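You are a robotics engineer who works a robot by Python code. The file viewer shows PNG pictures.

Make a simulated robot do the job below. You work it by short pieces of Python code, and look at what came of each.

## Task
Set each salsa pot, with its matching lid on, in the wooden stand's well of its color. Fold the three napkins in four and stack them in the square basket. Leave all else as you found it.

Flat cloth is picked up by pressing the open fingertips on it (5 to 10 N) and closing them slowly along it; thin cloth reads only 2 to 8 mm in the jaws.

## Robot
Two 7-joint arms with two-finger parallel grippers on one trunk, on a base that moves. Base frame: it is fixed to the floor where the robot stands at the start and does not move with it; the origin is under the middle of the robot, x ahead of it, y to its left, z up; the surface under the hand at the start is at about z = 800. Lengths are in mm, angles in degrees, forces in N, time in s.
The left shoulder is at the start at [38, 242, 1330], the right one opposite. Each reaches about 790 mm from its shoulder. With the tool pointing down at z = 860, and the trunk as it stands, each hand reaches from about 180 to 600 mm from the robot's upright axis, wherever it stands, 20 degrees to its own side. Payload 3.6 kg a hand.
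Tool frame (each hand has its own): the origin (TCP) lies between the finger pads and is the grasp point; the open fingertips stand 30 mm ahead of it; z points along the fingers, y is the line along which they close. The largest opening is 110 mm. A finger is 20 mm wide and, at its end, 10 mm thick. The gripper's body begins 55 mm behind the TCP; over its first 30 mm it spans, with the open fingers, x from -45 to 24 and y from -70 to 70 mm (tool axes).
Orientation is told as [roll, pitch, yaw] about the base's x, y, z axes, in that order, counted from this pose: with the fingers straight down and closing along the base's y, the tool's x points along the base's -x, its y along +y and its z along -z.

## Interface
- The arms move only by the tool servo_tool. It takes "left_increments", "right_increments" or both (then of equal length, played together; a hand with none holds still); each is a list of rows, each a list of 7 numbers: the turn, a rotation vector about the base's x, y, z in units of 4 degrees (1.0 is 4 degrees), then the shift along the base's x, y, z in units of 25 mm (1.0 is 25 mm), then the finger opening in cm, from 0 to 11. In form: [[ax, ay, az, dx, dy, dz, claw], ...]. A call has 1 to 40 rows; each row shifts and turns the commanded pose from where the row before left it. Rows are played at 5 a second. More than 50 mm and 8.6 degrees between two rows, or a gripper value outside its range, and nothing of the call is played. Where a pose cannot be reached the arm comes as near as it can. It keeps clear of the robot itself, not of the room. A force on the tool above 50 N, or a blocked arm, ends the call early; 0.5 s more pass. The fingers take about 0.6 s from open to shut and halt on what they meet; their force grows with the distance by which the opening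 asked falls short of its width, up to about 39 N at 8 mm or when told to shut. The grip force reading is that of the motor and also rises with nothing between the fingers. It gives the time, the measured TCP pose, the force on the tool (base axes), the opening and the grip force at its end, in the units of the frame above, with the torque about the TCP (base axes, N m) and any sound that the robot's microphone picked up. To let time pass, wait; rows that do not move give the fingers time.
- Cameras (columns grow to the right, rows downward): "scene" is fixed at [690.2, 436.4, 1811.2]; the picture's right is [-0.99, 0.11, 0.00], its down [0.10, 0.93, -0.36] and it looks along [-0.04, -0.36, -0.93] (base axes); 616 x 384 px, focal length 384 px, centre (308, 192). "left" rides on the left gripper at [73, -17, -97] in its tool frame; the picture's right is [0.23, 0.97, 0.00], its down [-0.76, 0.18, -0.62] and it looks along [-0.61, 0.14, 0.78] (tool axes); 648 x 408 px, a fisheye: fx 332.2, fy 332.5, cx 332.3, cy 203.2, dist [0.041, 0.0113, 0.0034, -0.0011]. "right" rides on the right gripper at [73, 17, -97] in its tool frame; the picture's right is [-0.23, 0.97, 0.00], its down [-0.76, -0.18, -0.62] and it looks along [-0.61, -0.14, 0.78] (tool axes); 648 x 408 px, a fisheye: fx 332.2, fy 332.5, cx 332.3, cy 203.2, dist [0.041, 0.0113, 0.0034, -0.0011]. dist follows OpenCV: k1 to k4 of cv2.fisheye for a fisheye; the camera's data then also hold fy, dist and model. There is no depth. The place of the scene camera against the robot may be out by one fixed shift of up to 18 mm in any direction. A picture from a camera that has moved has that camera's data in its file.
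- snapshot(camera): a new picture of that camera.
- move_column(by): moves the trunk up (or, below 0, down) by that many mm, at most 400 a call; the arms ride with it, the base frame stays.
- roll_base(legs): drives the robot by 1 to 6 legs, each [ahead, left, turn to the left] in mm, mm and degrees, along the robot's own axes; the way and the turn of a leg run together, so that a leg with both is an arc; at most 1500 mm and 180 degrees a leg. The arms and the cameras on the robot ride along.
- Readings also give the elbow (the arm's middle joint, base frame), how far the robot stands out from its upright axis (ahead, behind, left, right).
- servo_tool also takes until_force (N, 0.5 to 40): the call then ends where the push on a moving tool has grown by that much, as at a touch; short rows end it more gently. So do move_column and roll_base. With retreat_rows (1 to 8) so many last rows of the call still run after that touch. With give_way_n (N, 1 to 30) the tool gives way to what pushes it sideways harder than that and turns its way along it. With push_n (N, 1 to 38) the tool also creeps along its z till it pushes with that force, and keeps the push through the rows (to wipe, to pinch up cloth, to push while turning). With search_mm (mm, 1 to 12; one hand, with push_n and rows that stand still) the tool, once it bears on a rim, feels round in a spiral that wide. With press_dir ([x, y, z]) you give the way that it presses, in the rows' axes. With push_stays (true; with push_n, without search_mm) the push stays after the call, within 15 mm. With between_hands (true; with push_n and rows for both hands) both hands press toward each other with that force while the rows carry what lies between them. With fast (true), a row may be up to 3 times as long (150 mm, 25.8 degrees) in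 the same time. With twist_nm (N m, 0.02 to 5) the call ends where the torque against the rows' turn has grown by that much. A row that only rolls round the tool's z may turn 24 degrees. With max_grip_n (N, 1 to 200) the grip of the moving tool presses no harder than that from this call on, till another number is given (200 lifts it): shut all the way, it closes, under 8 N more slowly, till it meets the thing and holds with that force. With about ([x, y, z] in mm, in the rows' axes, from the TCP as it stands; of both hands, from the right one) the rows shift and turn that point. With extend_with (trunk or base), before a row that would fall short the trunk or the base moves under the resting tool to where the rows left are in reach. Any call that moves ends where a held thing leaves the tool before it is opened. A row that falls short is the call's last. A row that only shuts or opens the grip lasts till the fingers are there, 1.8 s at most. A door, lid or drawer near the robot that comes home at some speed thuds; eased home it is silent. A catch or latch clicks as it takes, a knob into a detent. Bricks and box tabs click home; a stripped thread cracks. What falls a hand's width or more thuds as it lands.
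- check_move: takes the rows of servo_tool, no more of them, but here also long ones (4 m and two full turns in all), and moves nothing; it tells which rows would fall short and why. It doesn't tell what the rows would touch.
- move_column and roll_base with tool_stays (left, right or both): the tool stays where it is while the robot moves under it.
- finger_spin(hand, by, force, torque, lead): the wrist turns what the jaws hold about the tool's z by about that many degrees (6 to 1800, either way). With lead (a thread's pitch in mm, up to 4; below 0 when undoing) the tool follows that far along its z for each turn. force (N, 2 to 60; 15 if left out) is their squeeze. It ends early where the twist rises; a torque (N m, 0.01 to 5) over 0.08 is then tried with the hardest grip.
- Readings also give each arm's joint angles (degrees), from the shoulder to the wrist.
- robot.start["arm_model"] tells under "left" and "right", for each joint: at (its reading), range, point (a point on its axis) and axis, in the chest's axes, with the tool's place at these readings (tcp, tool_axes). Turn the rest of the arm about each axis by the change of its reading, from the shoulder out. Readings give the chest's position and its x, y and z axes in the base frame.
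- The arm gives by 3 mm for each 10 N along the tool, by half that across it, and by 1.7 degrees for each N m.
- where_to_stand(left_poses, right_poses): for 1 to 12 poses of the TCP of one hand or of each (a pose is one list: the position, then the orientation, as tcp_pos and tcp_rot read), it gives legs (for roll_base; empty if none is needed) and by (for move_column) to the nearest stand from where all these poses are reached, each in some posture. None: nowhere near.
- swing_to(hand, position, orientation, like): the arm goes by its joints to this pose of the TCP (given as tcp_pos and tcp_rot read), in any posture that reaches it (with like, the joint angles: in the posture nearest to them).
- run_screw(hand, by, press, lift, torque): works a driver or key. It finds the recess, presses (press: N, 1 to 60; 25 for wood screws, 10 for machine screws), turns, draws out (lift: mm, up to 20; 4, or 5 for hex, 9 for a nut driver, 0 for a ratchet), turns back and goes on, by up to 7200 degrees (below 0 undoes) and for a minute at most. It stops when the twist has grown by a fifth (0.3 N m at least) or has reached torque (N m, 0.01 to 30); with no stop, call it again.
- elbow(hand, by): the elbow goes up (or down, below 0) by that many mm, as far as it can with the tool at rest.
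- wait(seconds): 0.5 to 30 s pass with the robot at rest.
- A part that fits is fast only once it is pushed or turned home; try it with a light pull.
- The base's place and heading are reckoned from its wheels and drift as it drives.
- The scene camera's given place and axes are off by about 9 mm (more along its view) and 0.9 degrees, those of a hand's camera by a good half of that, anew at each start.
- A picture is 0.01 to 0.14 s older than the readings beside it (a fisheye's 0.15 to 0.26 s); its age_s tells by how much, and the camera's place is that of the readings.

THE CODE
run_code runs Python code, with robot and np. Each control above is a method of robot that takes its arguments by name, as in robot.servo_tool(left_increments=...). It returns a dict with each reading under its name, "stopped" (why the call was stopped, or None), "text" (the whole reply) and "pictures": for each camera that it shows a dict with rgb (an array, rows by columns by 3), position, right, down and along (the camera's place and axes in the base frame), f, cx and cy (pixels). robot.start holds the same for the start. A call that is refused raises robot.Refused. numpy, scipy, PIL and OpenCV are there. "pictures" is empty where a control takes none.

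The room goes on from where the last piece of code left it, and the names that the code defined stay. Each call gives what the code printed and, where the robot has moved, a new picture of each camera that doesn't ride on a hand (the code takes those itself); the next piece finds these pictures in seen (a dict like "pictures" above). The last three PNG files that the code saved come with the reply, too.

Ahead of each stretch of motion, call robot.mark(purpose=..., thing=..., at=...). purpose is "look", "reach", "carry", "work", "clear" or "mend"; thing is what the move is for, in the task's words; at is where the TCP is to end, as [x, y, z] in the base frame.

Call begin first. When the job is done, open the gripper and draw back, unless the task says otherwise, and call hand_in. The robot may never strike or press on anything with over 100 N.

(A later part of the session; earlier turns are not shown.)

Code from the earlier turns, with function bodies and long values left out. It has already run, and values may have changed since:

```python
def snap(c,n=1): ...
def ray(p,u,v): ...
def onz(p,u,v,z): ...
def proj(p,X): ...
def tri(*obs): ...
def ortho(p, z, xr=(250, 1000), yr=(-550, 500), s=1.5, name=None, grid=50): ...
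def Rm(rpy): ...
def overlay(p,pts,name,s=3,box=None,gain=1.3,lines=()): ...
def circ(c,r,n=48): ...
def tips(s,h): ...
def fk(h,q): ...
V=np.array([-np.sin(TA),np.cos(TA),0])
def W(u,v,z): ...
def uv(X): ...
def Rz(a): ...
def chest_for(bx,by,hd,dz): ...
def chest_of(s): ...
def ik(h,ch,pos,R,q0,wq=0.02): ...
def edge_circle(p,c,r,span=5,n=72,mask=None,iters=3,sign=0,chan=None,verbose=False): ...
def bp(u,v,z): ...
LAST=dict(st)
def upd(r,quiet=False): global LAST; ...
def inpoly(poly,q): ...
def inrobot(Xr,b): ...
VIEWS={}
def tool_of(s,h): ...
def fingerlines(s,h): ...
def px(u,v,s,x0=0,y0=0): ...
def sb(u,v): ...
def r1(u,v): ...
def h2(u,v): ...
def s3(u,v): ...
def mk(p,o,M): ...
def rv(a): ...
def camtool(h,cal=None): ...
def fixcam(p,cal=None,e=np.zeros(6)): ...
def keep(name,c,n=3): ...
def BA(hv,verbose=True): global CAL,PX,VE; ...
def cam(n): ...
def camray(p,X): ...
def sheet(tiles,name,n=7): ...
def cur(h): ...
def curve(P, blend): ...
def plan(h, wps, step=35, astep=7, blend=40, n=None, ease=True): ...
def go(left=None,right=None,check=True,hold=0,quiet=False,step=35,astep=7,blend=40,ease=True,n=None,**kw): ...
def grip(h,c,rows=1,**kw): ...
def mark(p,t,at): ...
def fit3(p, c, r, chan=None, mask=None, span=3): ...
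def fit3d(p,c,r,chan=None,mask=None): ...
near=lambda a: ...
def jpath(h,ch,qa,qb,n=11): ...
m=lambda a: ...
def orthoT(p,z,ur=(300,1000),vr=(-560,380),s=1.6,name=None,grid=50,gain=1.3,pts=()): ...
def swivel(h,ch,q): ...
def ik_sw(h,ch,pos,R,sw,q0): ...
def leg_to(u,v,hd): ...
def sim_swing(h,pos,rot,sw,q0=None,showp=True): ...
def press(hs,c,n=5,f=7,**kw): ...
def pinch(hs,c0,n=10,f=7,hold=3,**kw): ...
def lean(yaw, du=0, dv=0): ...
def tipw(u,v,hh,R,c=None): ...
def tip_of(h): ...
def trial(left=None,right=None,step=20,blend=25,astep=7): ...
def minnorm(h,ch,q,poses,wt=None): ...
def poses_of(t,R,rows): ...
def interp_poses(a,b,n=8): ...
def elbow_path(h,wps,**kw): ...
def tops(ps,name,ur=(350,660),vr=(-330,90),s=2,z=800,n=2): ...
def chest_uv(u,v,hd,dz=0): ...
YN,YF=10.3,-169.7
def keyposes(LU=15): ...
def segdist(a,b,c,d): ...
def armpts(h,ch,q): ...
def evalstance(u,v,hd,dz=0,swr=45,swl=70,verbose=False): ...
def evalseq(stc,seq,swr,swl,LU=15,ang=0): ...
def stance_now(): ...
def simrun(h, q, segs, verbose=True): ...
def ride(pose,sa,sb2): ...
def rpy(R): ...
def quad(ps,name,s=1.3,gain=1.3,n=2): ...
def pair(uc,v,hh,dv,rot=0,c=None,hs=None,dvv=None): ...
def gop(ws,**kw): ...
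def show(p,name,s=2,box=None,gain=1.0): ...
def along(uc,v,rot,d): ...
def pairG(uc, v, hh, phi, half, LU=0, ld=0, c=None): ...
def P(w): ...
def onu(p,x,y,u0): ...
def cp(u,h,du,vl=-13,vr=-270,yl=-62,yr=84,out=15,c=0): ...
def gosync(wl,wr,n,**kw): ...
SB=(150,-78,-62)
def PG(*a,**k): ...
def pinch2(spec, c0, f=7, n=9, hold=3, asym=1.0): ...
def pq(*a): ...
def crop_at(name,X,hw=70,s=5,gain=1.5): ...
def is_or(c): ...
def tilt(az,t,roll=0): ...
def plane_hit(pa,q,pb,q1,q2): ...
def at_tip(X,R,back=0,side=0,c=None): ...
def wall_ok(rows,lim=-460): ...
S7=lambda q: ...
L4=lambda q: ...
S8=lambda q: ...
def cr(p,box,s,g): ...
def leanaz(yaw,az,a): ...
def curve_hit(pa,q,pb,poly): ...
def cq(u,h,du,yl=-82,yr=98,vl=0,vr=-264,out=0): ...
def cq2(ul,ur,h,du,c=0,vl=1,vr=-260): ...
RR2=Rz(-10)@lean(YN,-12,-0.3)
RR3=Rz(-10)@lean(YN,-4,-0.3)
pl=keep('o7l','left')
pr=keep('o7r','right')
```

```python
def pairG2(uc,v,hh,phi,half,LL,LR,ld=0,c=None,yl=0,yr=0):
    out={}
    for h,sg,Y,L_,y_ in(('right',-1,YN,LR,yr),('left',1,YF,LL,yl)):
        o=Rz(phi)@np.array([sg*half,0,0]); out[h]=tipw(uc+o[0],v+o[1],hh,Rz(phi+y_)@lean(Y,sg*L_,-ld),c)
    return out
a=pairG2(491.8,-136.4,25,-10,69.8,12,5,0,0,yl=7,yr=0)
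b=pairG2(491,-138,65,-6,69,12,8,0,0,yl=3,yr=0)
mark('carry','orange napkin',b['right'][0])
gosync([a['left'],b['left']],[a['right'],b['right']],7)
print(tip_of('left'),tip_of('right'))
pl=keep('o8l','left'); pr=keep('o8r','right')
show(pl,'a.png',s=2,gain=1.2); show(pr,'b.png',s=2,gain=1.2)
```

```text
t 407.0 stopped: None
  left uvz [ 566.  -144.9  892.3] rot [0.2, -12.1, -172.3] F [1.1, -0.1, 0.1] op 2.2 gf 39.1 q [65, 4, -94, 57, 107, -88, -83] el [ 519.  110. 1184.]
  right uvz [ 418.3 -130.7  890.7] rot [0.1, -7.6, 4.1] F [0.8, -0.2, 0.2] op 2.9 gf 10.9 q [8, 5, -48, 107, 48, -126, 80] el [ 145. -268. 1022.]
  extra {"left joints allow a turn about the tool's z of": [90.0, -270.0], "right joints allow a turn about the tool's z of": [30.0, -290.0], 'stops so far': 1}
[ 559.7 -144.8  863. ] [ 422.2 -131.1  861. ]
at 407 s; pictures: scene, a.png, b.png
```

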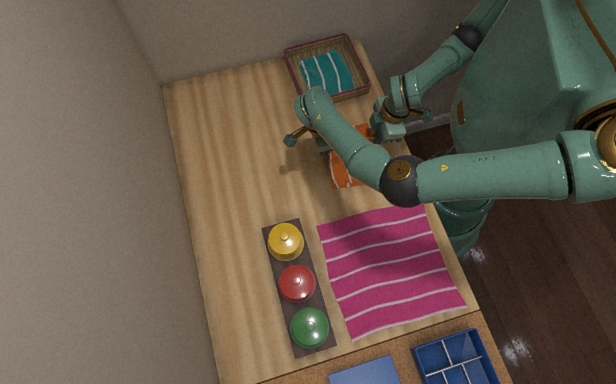

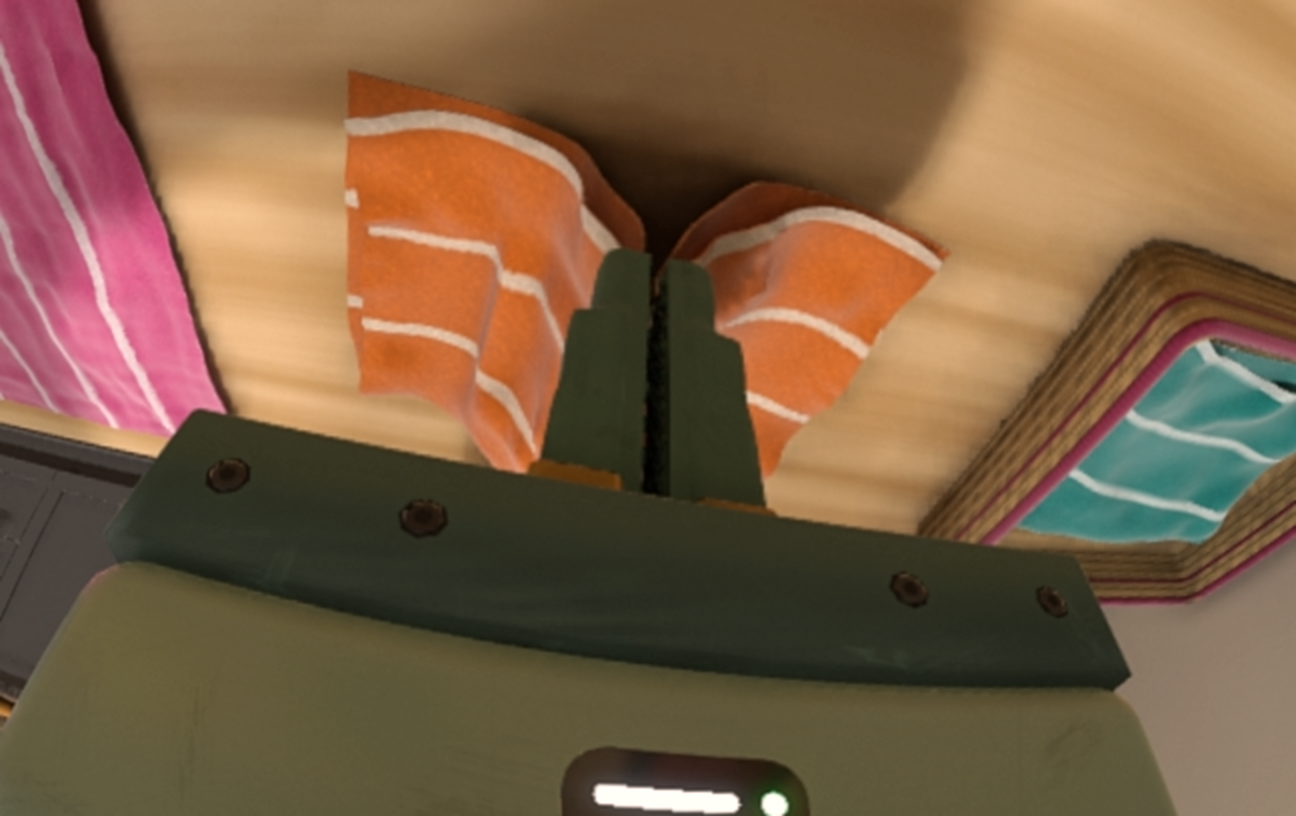

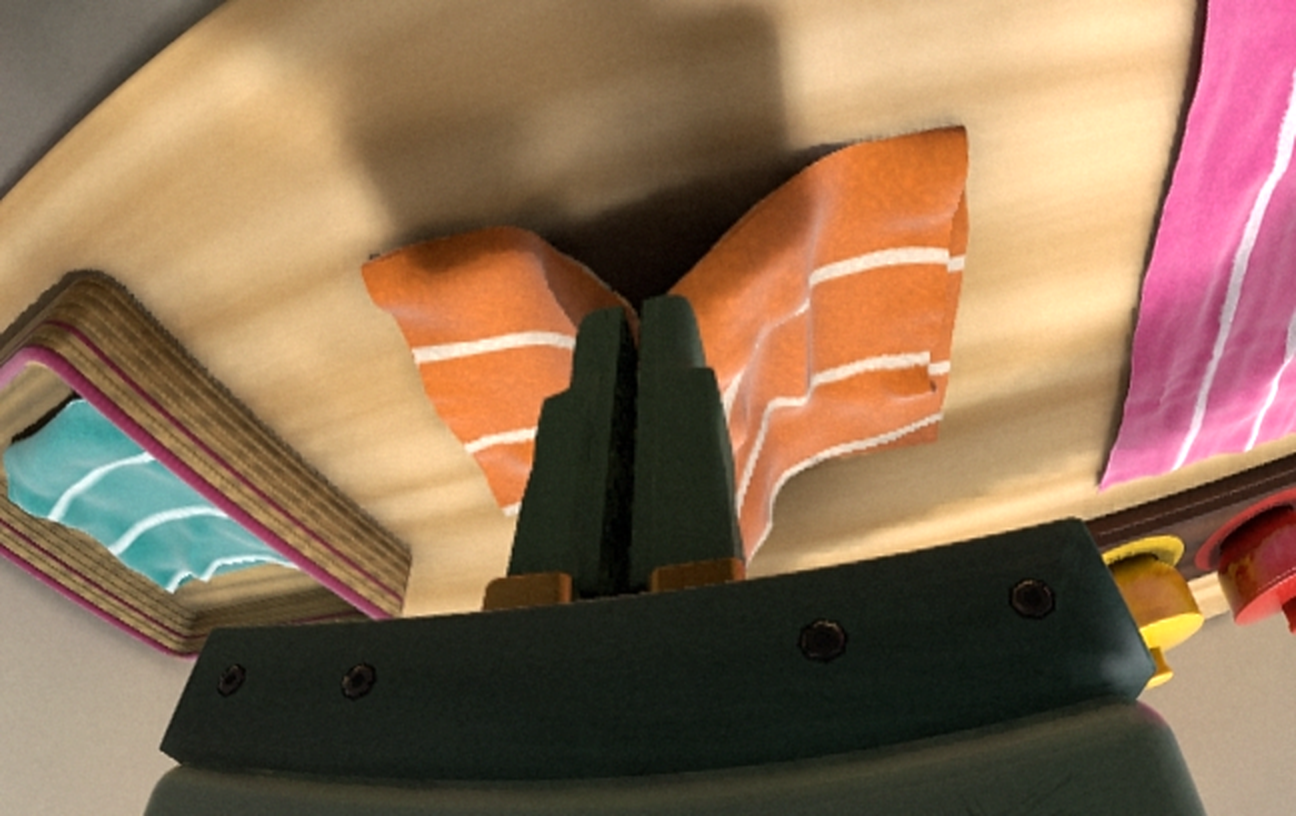

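```python
a=pairG2(488,-150,150,-1.5,68.3,12,11,0,0)
b=pairG2(472,-222,190,1.8,68,12,12,0,0)
mark('carry','orange napkin',b['right'][0])
gosync([a['left'],b['left']],[a['right'],b['right']],9)
print(tip_of('left'),tip_of('right'))
pl=keep('o9l','left'); pr=keep('o9r','right'); ps=keep('o9s','scene')
show(pl,'a.png',s=2,gain=1.2); show(pr,'b.png',s=2,gain=1.2); show(ps,'c.png',s=5,box=(250,10,450,200),gain=1.3)
```

```text
t 410.0 stopped: None
  left uvz [ 545.9 -220.4 1019.8] rot [0.3, -11.9, -168.0] F [0.9, 0.2, 0.3] op 2.2 gf 38.7 q [78, -4, -92, 59, 121, -99, -66] el [ 526.   61. 1254.]
  right uvz [ 397.3 -224.4 1019.8] rot [0.1, -12.0, 12.0] F [0.6, 0.0, 0.4] op 2.9 gf 11.2 q [43, 38, -68, 135, 88, -126, 104] el [ 214. -468. 1139.]
  extra {"left joints allow a turn about the tool's z of": [110.0, -260.0], "right joints allow a turn about the tool's z of": [60.0, -270.0], 'stops so far': 1}
[ 539.7 -220.7  990.4] [ 403.5 -224.2  990.5]
at 411 s; pictures: scene, a.png, b.png, c.png
```

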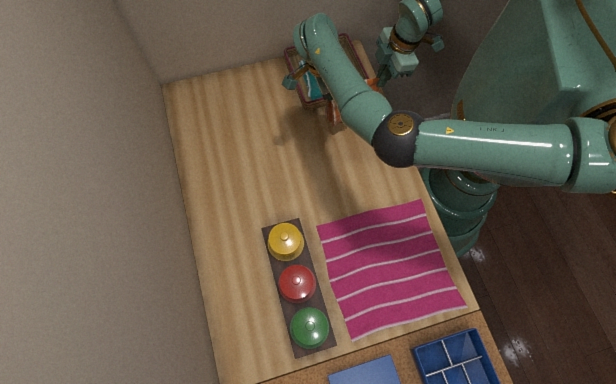

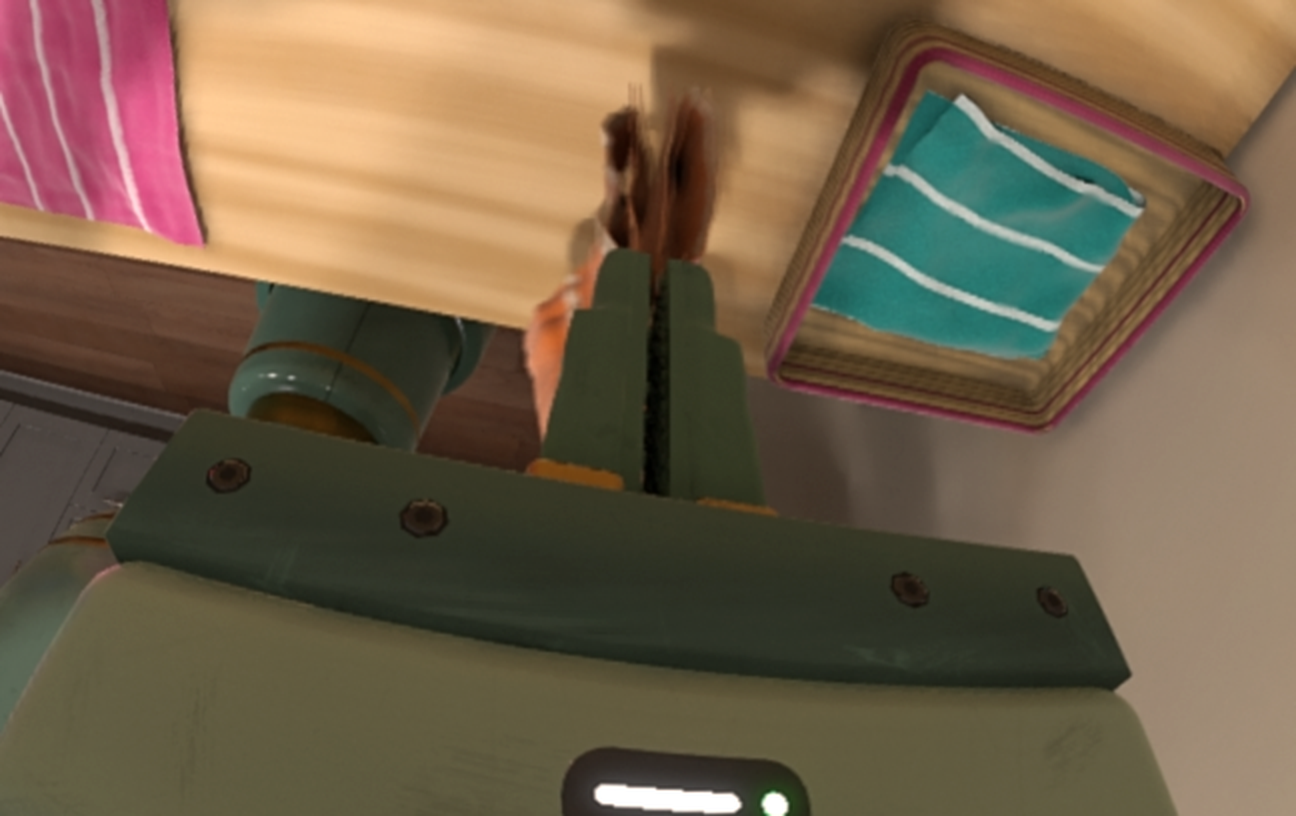

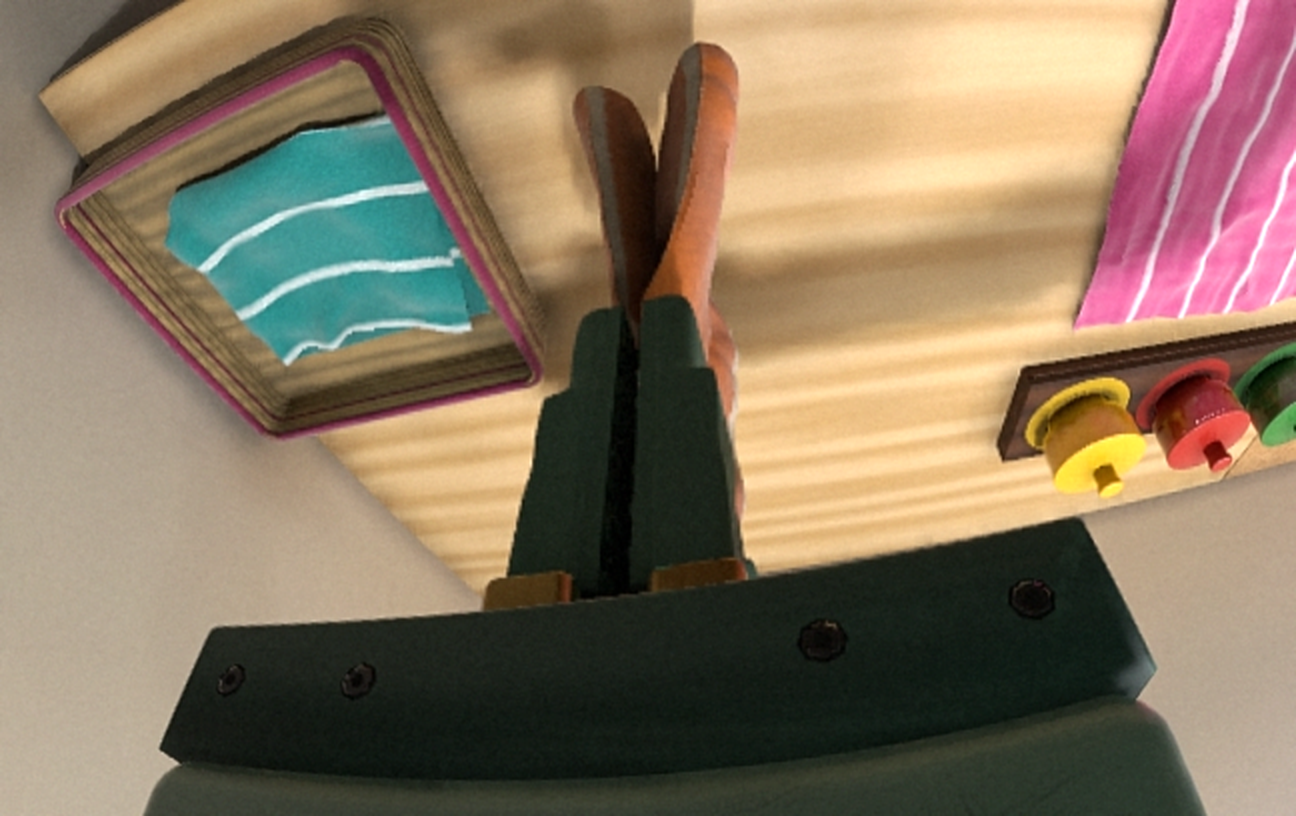

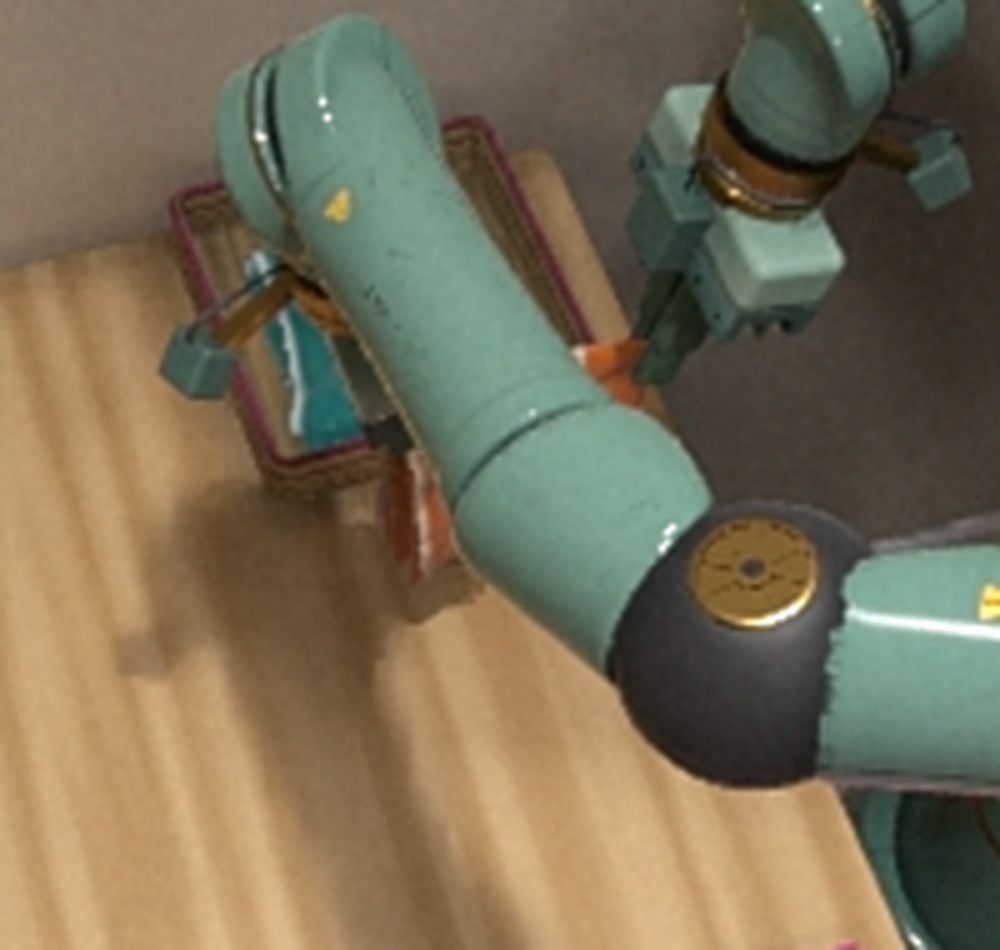

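```python
for k in ('r_n','r_o','r_p','r_q','r_r','r_s','r_u','o8r','o9r'):
    s=VIEWS[k]['state']
    print(k,s['clock'],'R el',uv(s['right_elbow']).round(),np.round(s['right_joint angles']).astype(int).tolist(),'L el',uv(s['left_elbow']).round(),np.round(s['left_joint angles']).astype(int).tolist(),s['robot x, y, heading'],s['chest position'])
print(stance_now(),SB,leg_to(*SB))
```

```text
r_n 226.2 R el [ 178. -351. 1048.] [21, 18, -63, 110, 54, -112, 73] L el [ 514.  158. 1154.] [57, 12, -81, 68, 98, -94, -69] [144.5, 19.1, -9.2] [161.3, 17.6, 1333.2]
r_o 228.7 R el [ 187. -426. 1091.] [30, 31, -53, 134, 91, -141, 103] L el [ 516.   62. 1225.] [72, -5, -80, 59, 113, -109, -61] [144.5, 19.1, -9.2] [161.6, 17.6, 1333.0]
r_p 236.9 R el [ 117. -328. 1086.] [36, -13, -73, 101, 80, -139, 76] L el [ 685.   44. 1265.] [57, 72, -76, 126, 106, -89, -38] [161.5, -49.1, -52.0] [173.4, -62.5, 1332.6]
r_q 242.0 R el [  75. -391. 1097.] [42, 0, -74, 65, 42, -82, 27] L el [ 587. -132. 1138.] [49, 27, -70, 63, 84, -59, -71] [161.5, -49.1, -52.0] [172.9, -62.9, 1332.6]
r_r 246.0 R el [  63. -406. 1103.] [44, 3, -66, 85, 61, -106, 35] L el [ 629. -117. 1182.] [57, 36, -72, 81, 96, -82, -54] [161.5, -49.1, -52.0] [173.1, -62.9, 1332.8]
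r_s 248.3 R el [ 101. -339. 1081.] [36, -9, -73, 102, 70, -123, 58] L el [ 641. -100. 1191.] [57, 41, -73, 56, 91, -82, -78] [161.5, -49.1, -52.0] [173.1, -62.6, 1332.9]
r_u 260.1 R el [ 101. -339. 1081.] [36, -9, -73, 102, 70, -123, 58] L el [ 669.  -23. 1209.] [52, 56, -68, 80, 88, -80, -57] [161.5, -49.1, -52.0] [173.1, -62.8, 1332.9]
o8r 407.0 R el [ 145. -268. 1022.] [8, 5, -48, 107, 48, -126, 80] L el [ 519.  110. 1184.] [65, 4, -94, 57, 107, -88, -83] [145.2, 19.4, -9.1] [162.7, 16.7, 1332.5]
o9r 410.0 R el [ 214. -468. 1139.] [43, 38, -68, 135, 88, -126, 104] L el [ 526.   61. 1254.] [78, -4, -92, 59, 121, -99, -66] [145.2, 19.4, -9.1] [162.8, 16.7, 1332.6]
[146.3  -6.9 -19.4] (150, -78, -62) [50.31484855914159, -52.73489636134881, -42.6]
at 411 s; pictures: none, as the robot has not moved
```

```python
s0=np.array(stance_now()); pr_=cur('right'); pl_=cur('left')
segs=[(tuple(s0*(1-s)+np.array(SB)*s),pr_) for s in (0,0.1,0.2,0.4,0.7,1)]
o=simrun('right',np.array(LAST['right_joint angles']),segs)
lay=[(-232,165,0),(-295,160,0),(-380,124,6),(-440,82,14),(-466,56,18),(-474,40,19)]
WP=[pairG(470.5,v,h,1.8,68,12,-l,0) for v,h,l in lay]
o2=simrun('right',o[-1],[(SB,pr_)]+[(SB,P(w['right'])) for w in WP])
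segs=[(tuple(s0*(1-s)+np.array(SB)*s),pl_) for s in (0,0.1,0.2,0.4,0.7,1)]
o=simrun('left',np.array(LAST['left_joint angles']),segs)
o2=simrun('left',o[-1],[(SB,pl_)]+[(SB,P(w['left'])) for w in WP])
```

```text
right [ 397. -224. 1020.] err 0 margin 10 min elv -467 [  45   32  -69  131   89 -128  103] [ 206. -461. 1132.]
  right [ 397. -224. 1020.] err 0 margin 13 min elv -460 [  47   27  -71  128   89 -129  101] [ 197. -453. 1127.]
  right [ 397. -224. 1020.] err 0 margin 17 min elv -450 [  48   17  -74  121   89 -129   96] [ 178. -436. 1121.]
  right [ 397. -224. 1020.] err 0 margin 25 min elv -432 [  49    3  -77  111   87 -129   88] [ 151. -407. 1117.]
  right [ 397. -224. 1020.] err 0 margin 13 min elv -402 [  47  -10  -81  102   85 -127   79] [ 127. -377. 1117.]
  right [ 396. -234.  994.] err 0 margin 14 min elv -376 [  45   -8  -81  100   79 -123   73] [ 114. -374. 1106.]
  right [ 396. -297.  989.] err 0 margin 16 min elv -400 [  47   -2  -76   98   79 -118   62] [  93. -400. 1110.]
  right [ 396. -379.  953.] err 0 margin 22 min elv -416 [  47    2  -74   90   70 -108   47] [  73. -416. 1112.]
  right [ 396. -435.  910.] err 0 margin 26 min elv -418 [ 47   3 -77  80  57 -96  38] [  68. -418. 1111.]
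  right [ 396. -459.  884.] err 0 margin 26 min elv -418 [ 47   3 -79  74  50 -88  35] [  71. -416. 1110.]
  right [ 396. -467.  868.] err 0 margin 25 min elv -415 [ 47   2 -80  70  48 -84  33] [  74. -412. 1109.]
  left [ 546. -220. 1020.] err 0 margin 21 min elv 63 [ 79   4 -93  69 120 -97 -61] [ 555.   66. 1254.]
  left [ 546. -220. 1020.] err 0 margin 29 min elv 66 [ 79  12 -93  78 119 -96 -57] [ 578.   67. 1256.]
  left [ 546. -220. 1020.] err 0 margin 38 min elv 64 [ 79  27 -94  92 117 -92 -51] [ 619.   64. 1261.]
  left [ 546. -220. 1020.] err 0 margin 33 min elv 52 [ 78  50 -95 111 112 -87 -44] [ 664.   52. 1271.]
  left [ 546. -220. 1020.] err 0 margin 18 min elv 38 [ 75  73 -96 126 106 -81 -40] [ 690.   38. 1291.]
  left [ 545. -230.  994.] err 0 margin 19 min elv 22 [ 72  69 -97 122 103 -78 -42] [ 689.   22. 1279.]
  left [ 545. -293.  989.] err 0 margin 24 min elv -36 [ 74  59 -96 111 106 -80 -42] [ 686.  -36. 1267.]
  left [ 545. -375.  953.] err 0 margin 36 min elv -94 [ 70  46 -93  94 102 -72 -49] [ 664.  -94. 1237.]
  left [ 544. -430.  910.] err 0 margin 52 min elv -123 [ 64  38 -90  80  94 -61 -58] [ 639. -123. 1204.]
  left [ 544. -454.  884.] err 0 margin 56 min elv -137 [ 61  33 -89  72  92 -54 -64] [ 622. -137. 1185.]
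  left [ 544. -462.  868.] err 0 margin 54 min elv -143 [ 59  31 -88  67  91 -51 -68] [ 611. -143. 1175.]
at 411 s; pictures: none, as the robot has not moved
```

```python
mark('carry','orange napkin',pairG(470.5,-474,40,1.8,68,12,-19,0)['right'][0])
r=robot.roll_base(legs=[leg_to(*SB)],tool_stays='both'); upd(r)
print(stance_now(),tip_of('left'),tip_of('right'))
pl=keep('o10l','left'); pr=keep('o10r','right'); ps=keep('o10s','scene')
tops([pl,pr,VIEWS['l_p'],VIEWS['r_p']],'a.png',ur=(330,620),vr=(-560,-180),s=2,z=842,n=2)
tops([pl,pr],'b.png',ur=(330,620),vr=(-560,-180),s=2,z=815,n=2)
```

```text
t 417.6 stopped: None
  left uvz [ 544.2 -223.6 1019.5] rot [-0.1, -12.0, -168.9] F [0.9, -0.6, -0.3] op 2.2 gf 39.0 q [75, 72, -96, 126, 106, -82, -41] el [ 690.   32. 1290.]
  right uvz [ 395.7 -225.5 1019.7] rot [-0.3, -12.2, 11.5] F [0.7, -0.6, 0.5] op 2.9 gf 11.2 q [47, -10, -81, 102, 84, -128, 79] el [ 123. -374. 1117.]
  extra {'stops so far': 1}
[152.2 -72.7 -62.3] [ 538.  -223.6  990.2] [ 402.  -225.5  990.4]
at 418 s; pictures: scene, a.png, b.png
```

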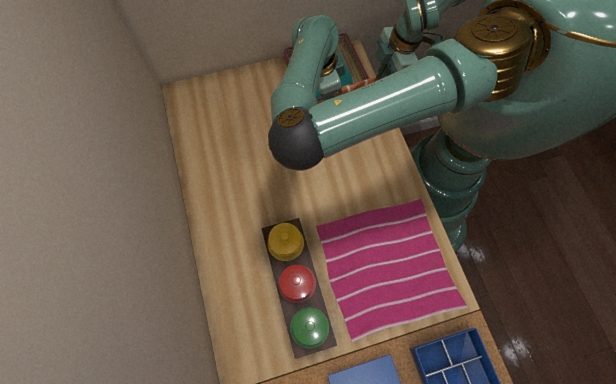

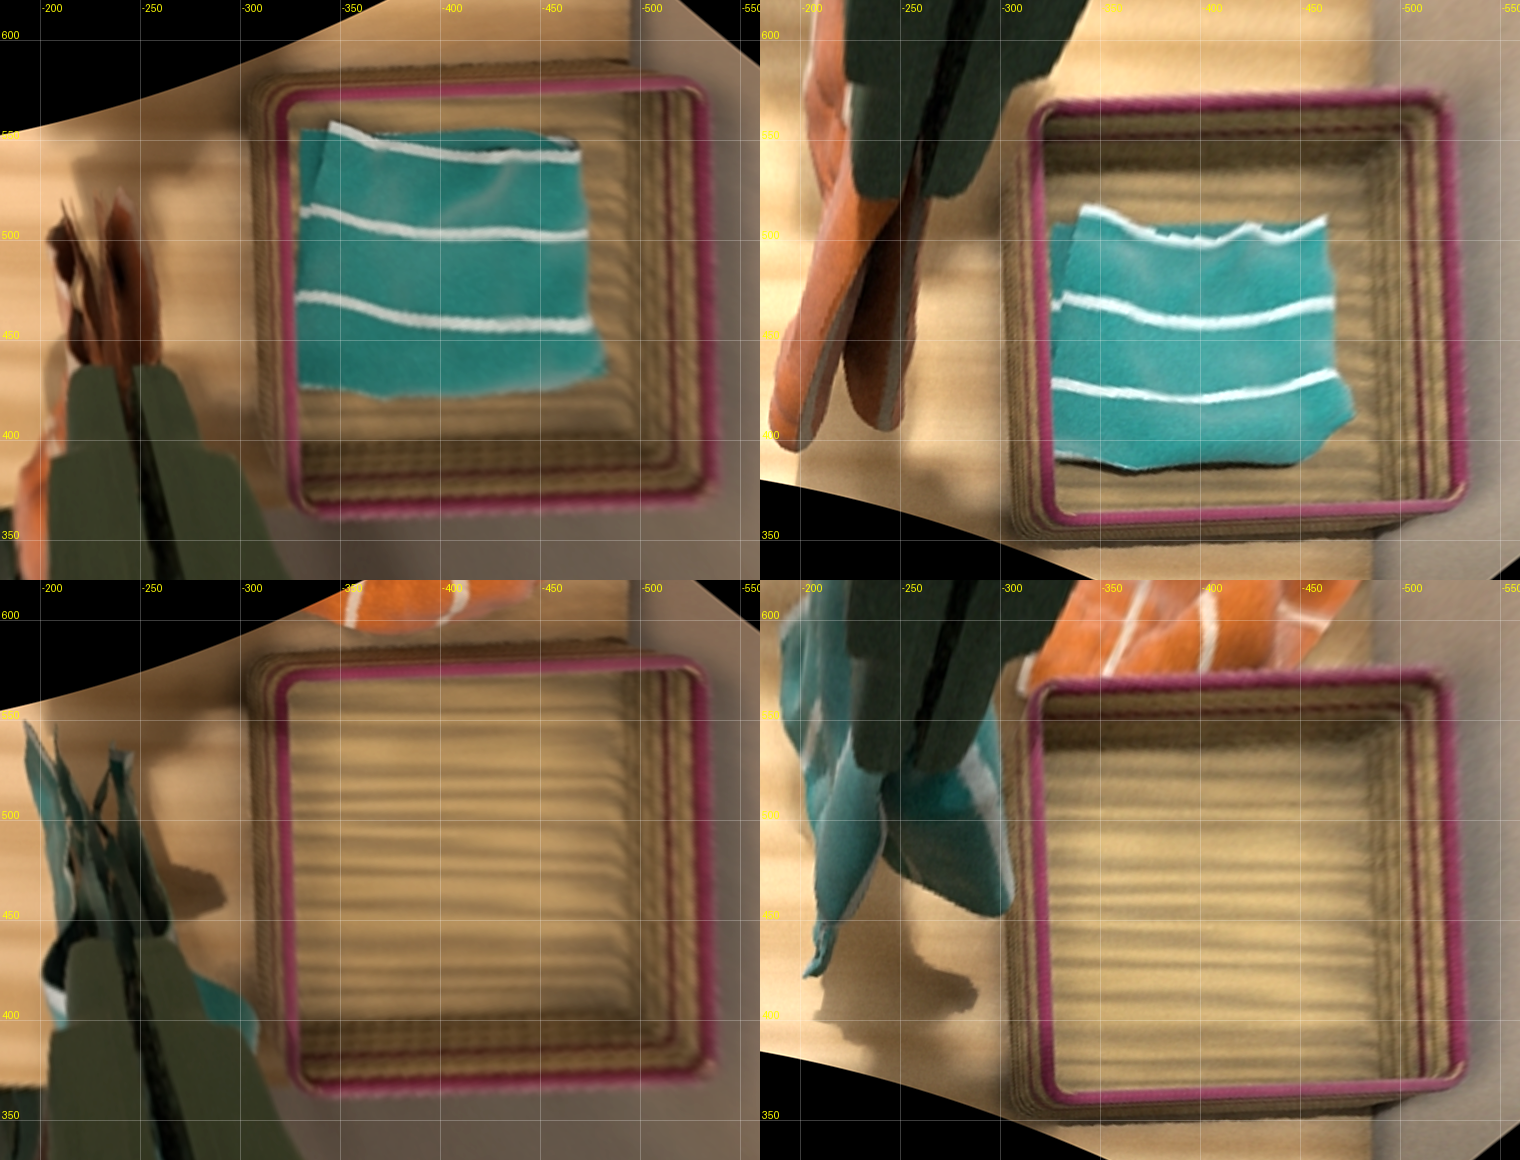

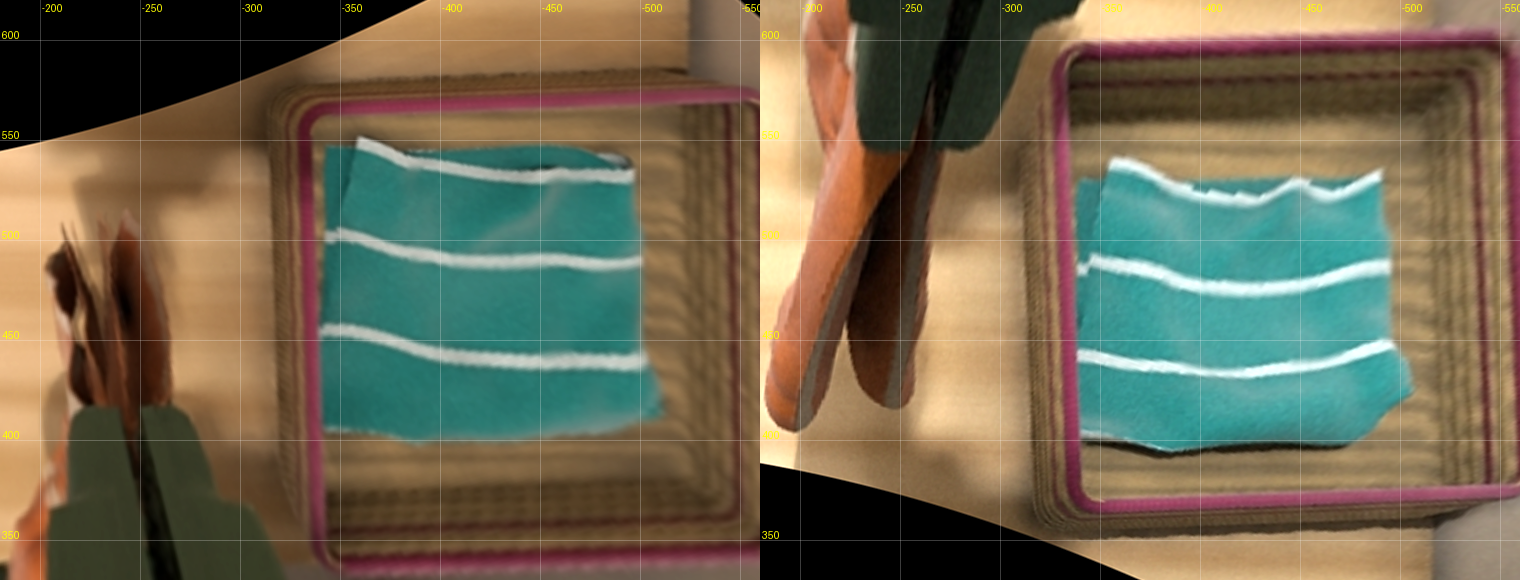

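```python
lay=[(-234,156,0),(-295,146,0),(-380,112,6),(-440,76,14),(-466,52,18),(-474,37,19)]
WP=[pairG(470,v,h,1.8,68,12,-l,0) for v,h,l in lay]
gosync([w['left'] for w in WP],[w['right'] for w in WP],20)
print(tip_of('left'),tip_of('right'))
pl=keep('o11l','left'); pr=keep('o11r','right'); ps=keep('o11s','scene')
show(pl,'a.png',s=2,gain=1.2); show(pr,'b.png',s=2,gain=1.2); show(ps,'c.png',s=5,box=(250,10,450,200),gain=1.3)
```

```text
t 422.6 stopped: None
  left uvz [ 543.4 -463.2  864.3] rot [19.3, -11.6, -170.0] F [0.9, -0.5, 0.3] op 2.2 gf 38.6 q [58, 31, -88, 66, 91, -51, -68] el [ 609. -145. 1173.]
  right uvz [ 396.  -467.   865.1] rot [-19.3, -11.7, 14.2] F [0.4, -0.6, 0.8] op 2.9 gf 11.5 q [47, 1, -81, 68, 48, -82, 32] el [  74. -409. 1112.]
  extra {"left joints allow a turn about the tool's z of": [100.0, -240.0], "right joints allow a turn about the tool's z of": [130.0, -230.0], 'stops so far': 1}
[ 537.7 -473.1  836.6] [ 402.4 -476.5  837.4]
at 423 s; pictures: scene, a.png, b.png, c.png
```

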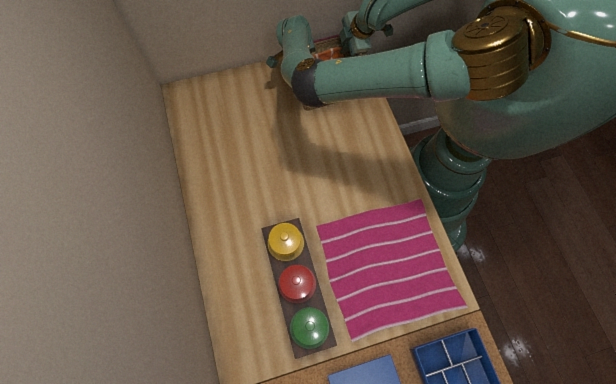

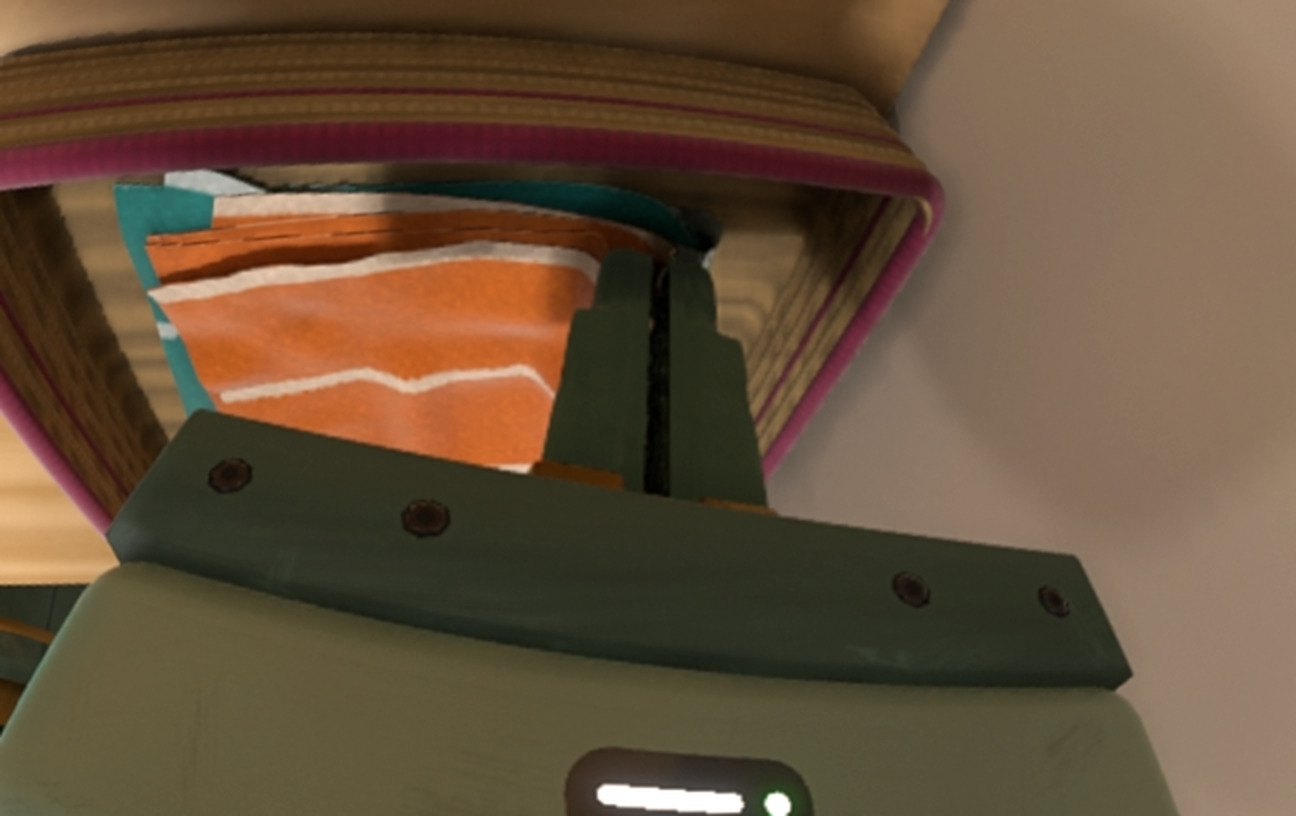

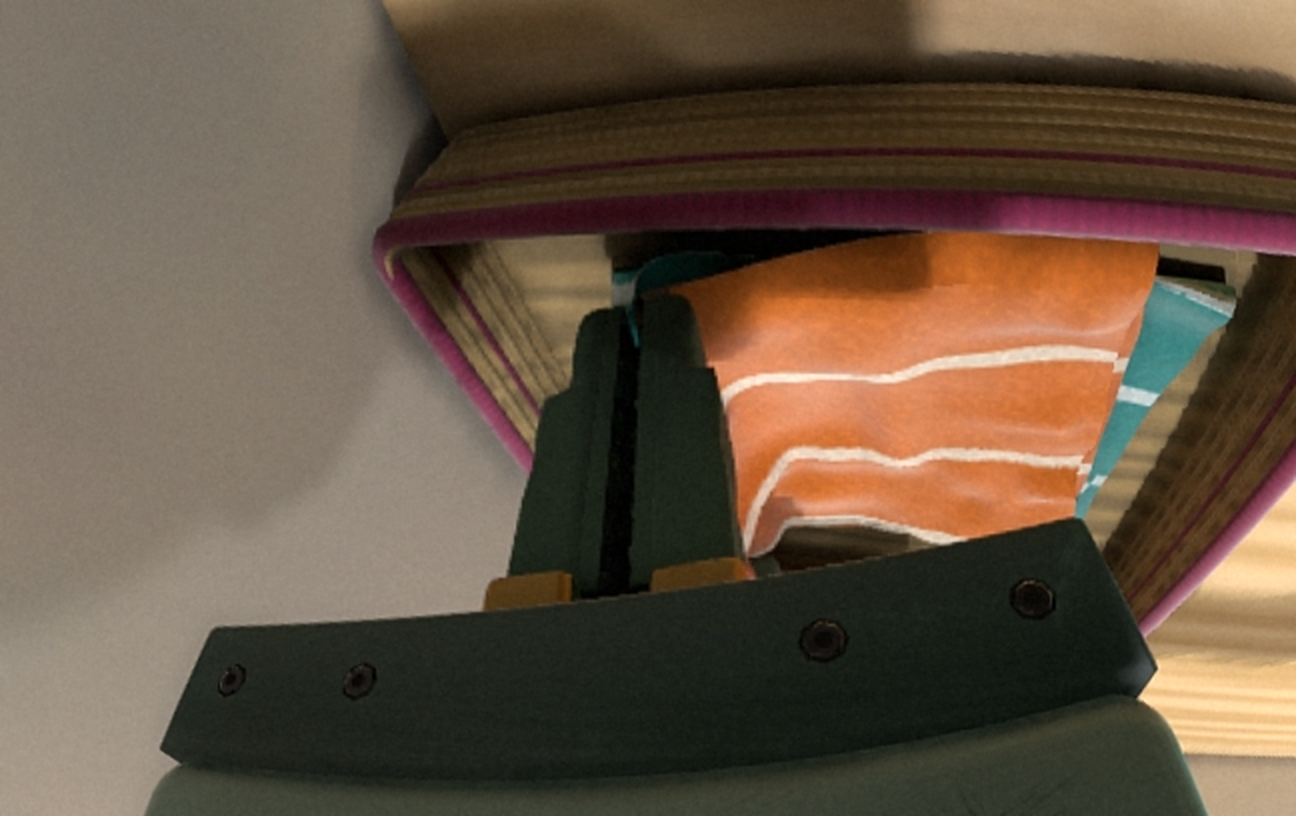

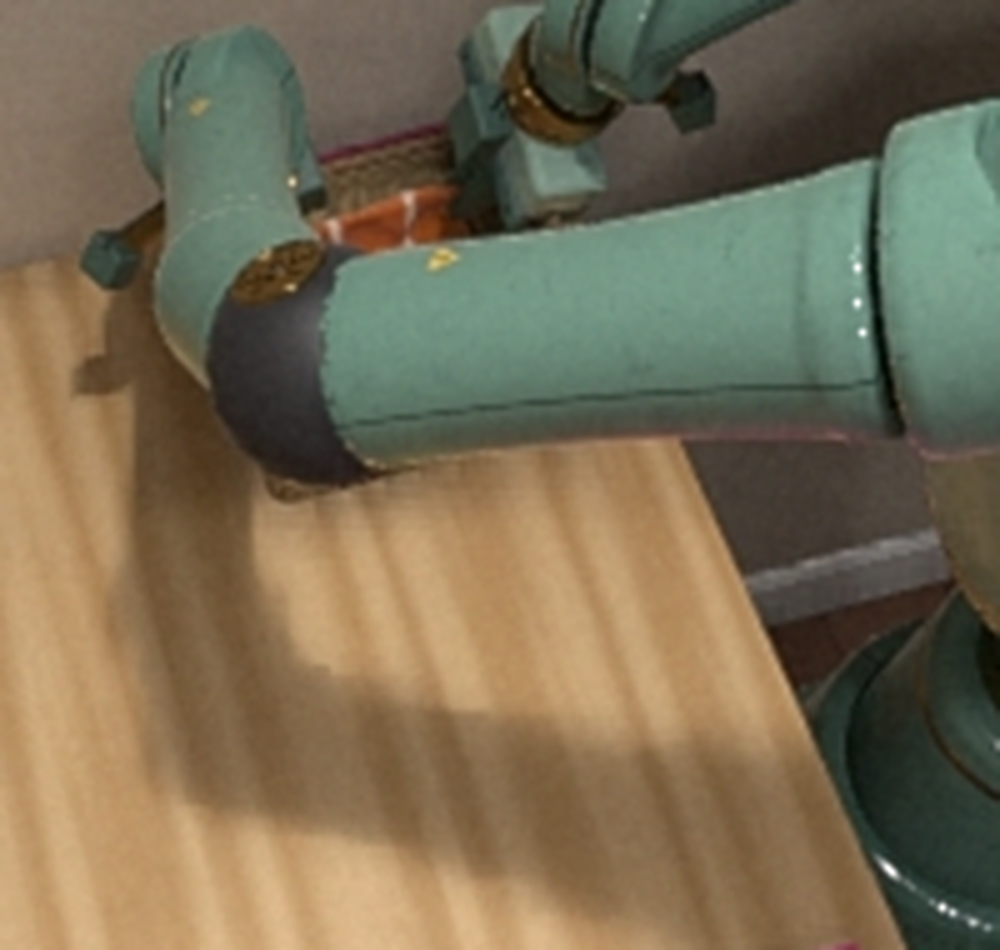

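```python
WP=[pairG(470,-476,29,1.8,68,12,-20,0)]
gosync([w['left'] for w in WP],[w['right'] for w in WP],2)
WP=[pairG(470,-490,29,1.8,68,12,-21,2.4)]
mark('clear','orange napkin',pairG(470,-440,125,1.8,68,12,-10,3.6)['right'][0])
gosync([w['left'] for w in WP],[w['right'] for w in WP],5)
WP=[pairG(470,-489,68,1.8,68,12,-21,2.4),pairG(470,-440,125,1.8,68,12,-10,3.6)]
gosync([w['left'] for w in WP],[w['right'] for w in WP],8)
pl=keep('o12l','left'); pr=keep('o12r','right'); ps=keep('o12s','scene')
show(pl,'a.png',s=2,gain=1.2); show(pr,'b.png',s=2,gain=1.2)
tops([pl,pr],'c.png',ur=(340,600),vr=(-560,-300),s=3,z=828,n=2)
```

```text
t 423.8 stopped: None
  left uvz [ 544.4 -463.6  856.6] rot [20.2, -12.1, -169.9] F [0.5, -0.5, 0.5] op 2.2 gf 39.1 q [57, 30, -87, 65, 91, -49, -70] el [ 606. -144. 1168.]
  right uvz [ 395.1 -468.2  856.2] rot [-20.2, -11.7, 14.4] F [0.7, -0.5, 0.7] op 2.9 gf 11.2 q [47, 1, -82, 66, 46, -81, 32] el [  76. -406. 1110.]
  extra {"left joints allow a turn about the tool's z of": [100.0, -240.0], "right joints allow a turn about the tool's z of": [130.0, -230.0], 'stops so far': 1}
t 425.5 stopped: None
  left uvz [ 544.  -476.9  856.5] rot [21.3, -11.6, -170.1] F [1.0, -0.6, 0.4] op 24.6 gf 0.1 q [58, 28, -86, 61, 91, -48, -72] el [ 597. -152. 1166.]
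  right uvz [ 395.6 -482.4  856.5] rot [-21.0, -11.7, 14.1] F [0.4, -0.6, 0.5] op 25.0 gf 0.0 q [48, 1, -81, 64, 46, -79, 30] el [  78. -409. 1114.]
  extra {"left joints allow a turn about the tool's z of": [100.0, -240.0], "right joints allow a turn about the tool's z of": [140.0, -220.0], 'stops so far': 1}
t 427.7 stopped: None
  left uvz [ 543.6 -431.9  954. ] rot [10.2, -12.1, -168.8] F [0.8, -0.9, 0.0] op 35.8 gf 0.1 q [70, 39, -91, 84, 102, -70, -53] el [ 647. -130. 1229.]
  right uvz [ 395.7 -437.4  953.3] rot [-10.4, -12.0, 13.0] F [0.6, -0.6, 0.5] op 35.8 gf 0.0 q [50, 4, -72, 85, 66, -104, 39] el [  67. -427. 1122.]
  extra {"left joints allow a turn about the tool's z of": [120.0, -230.0], "right joints allow a turn about the tool's z of": [150.0, -220.0], 'stops so far': 1}
at 428 s; pictures: scene, a.png, b.png, c.png
```

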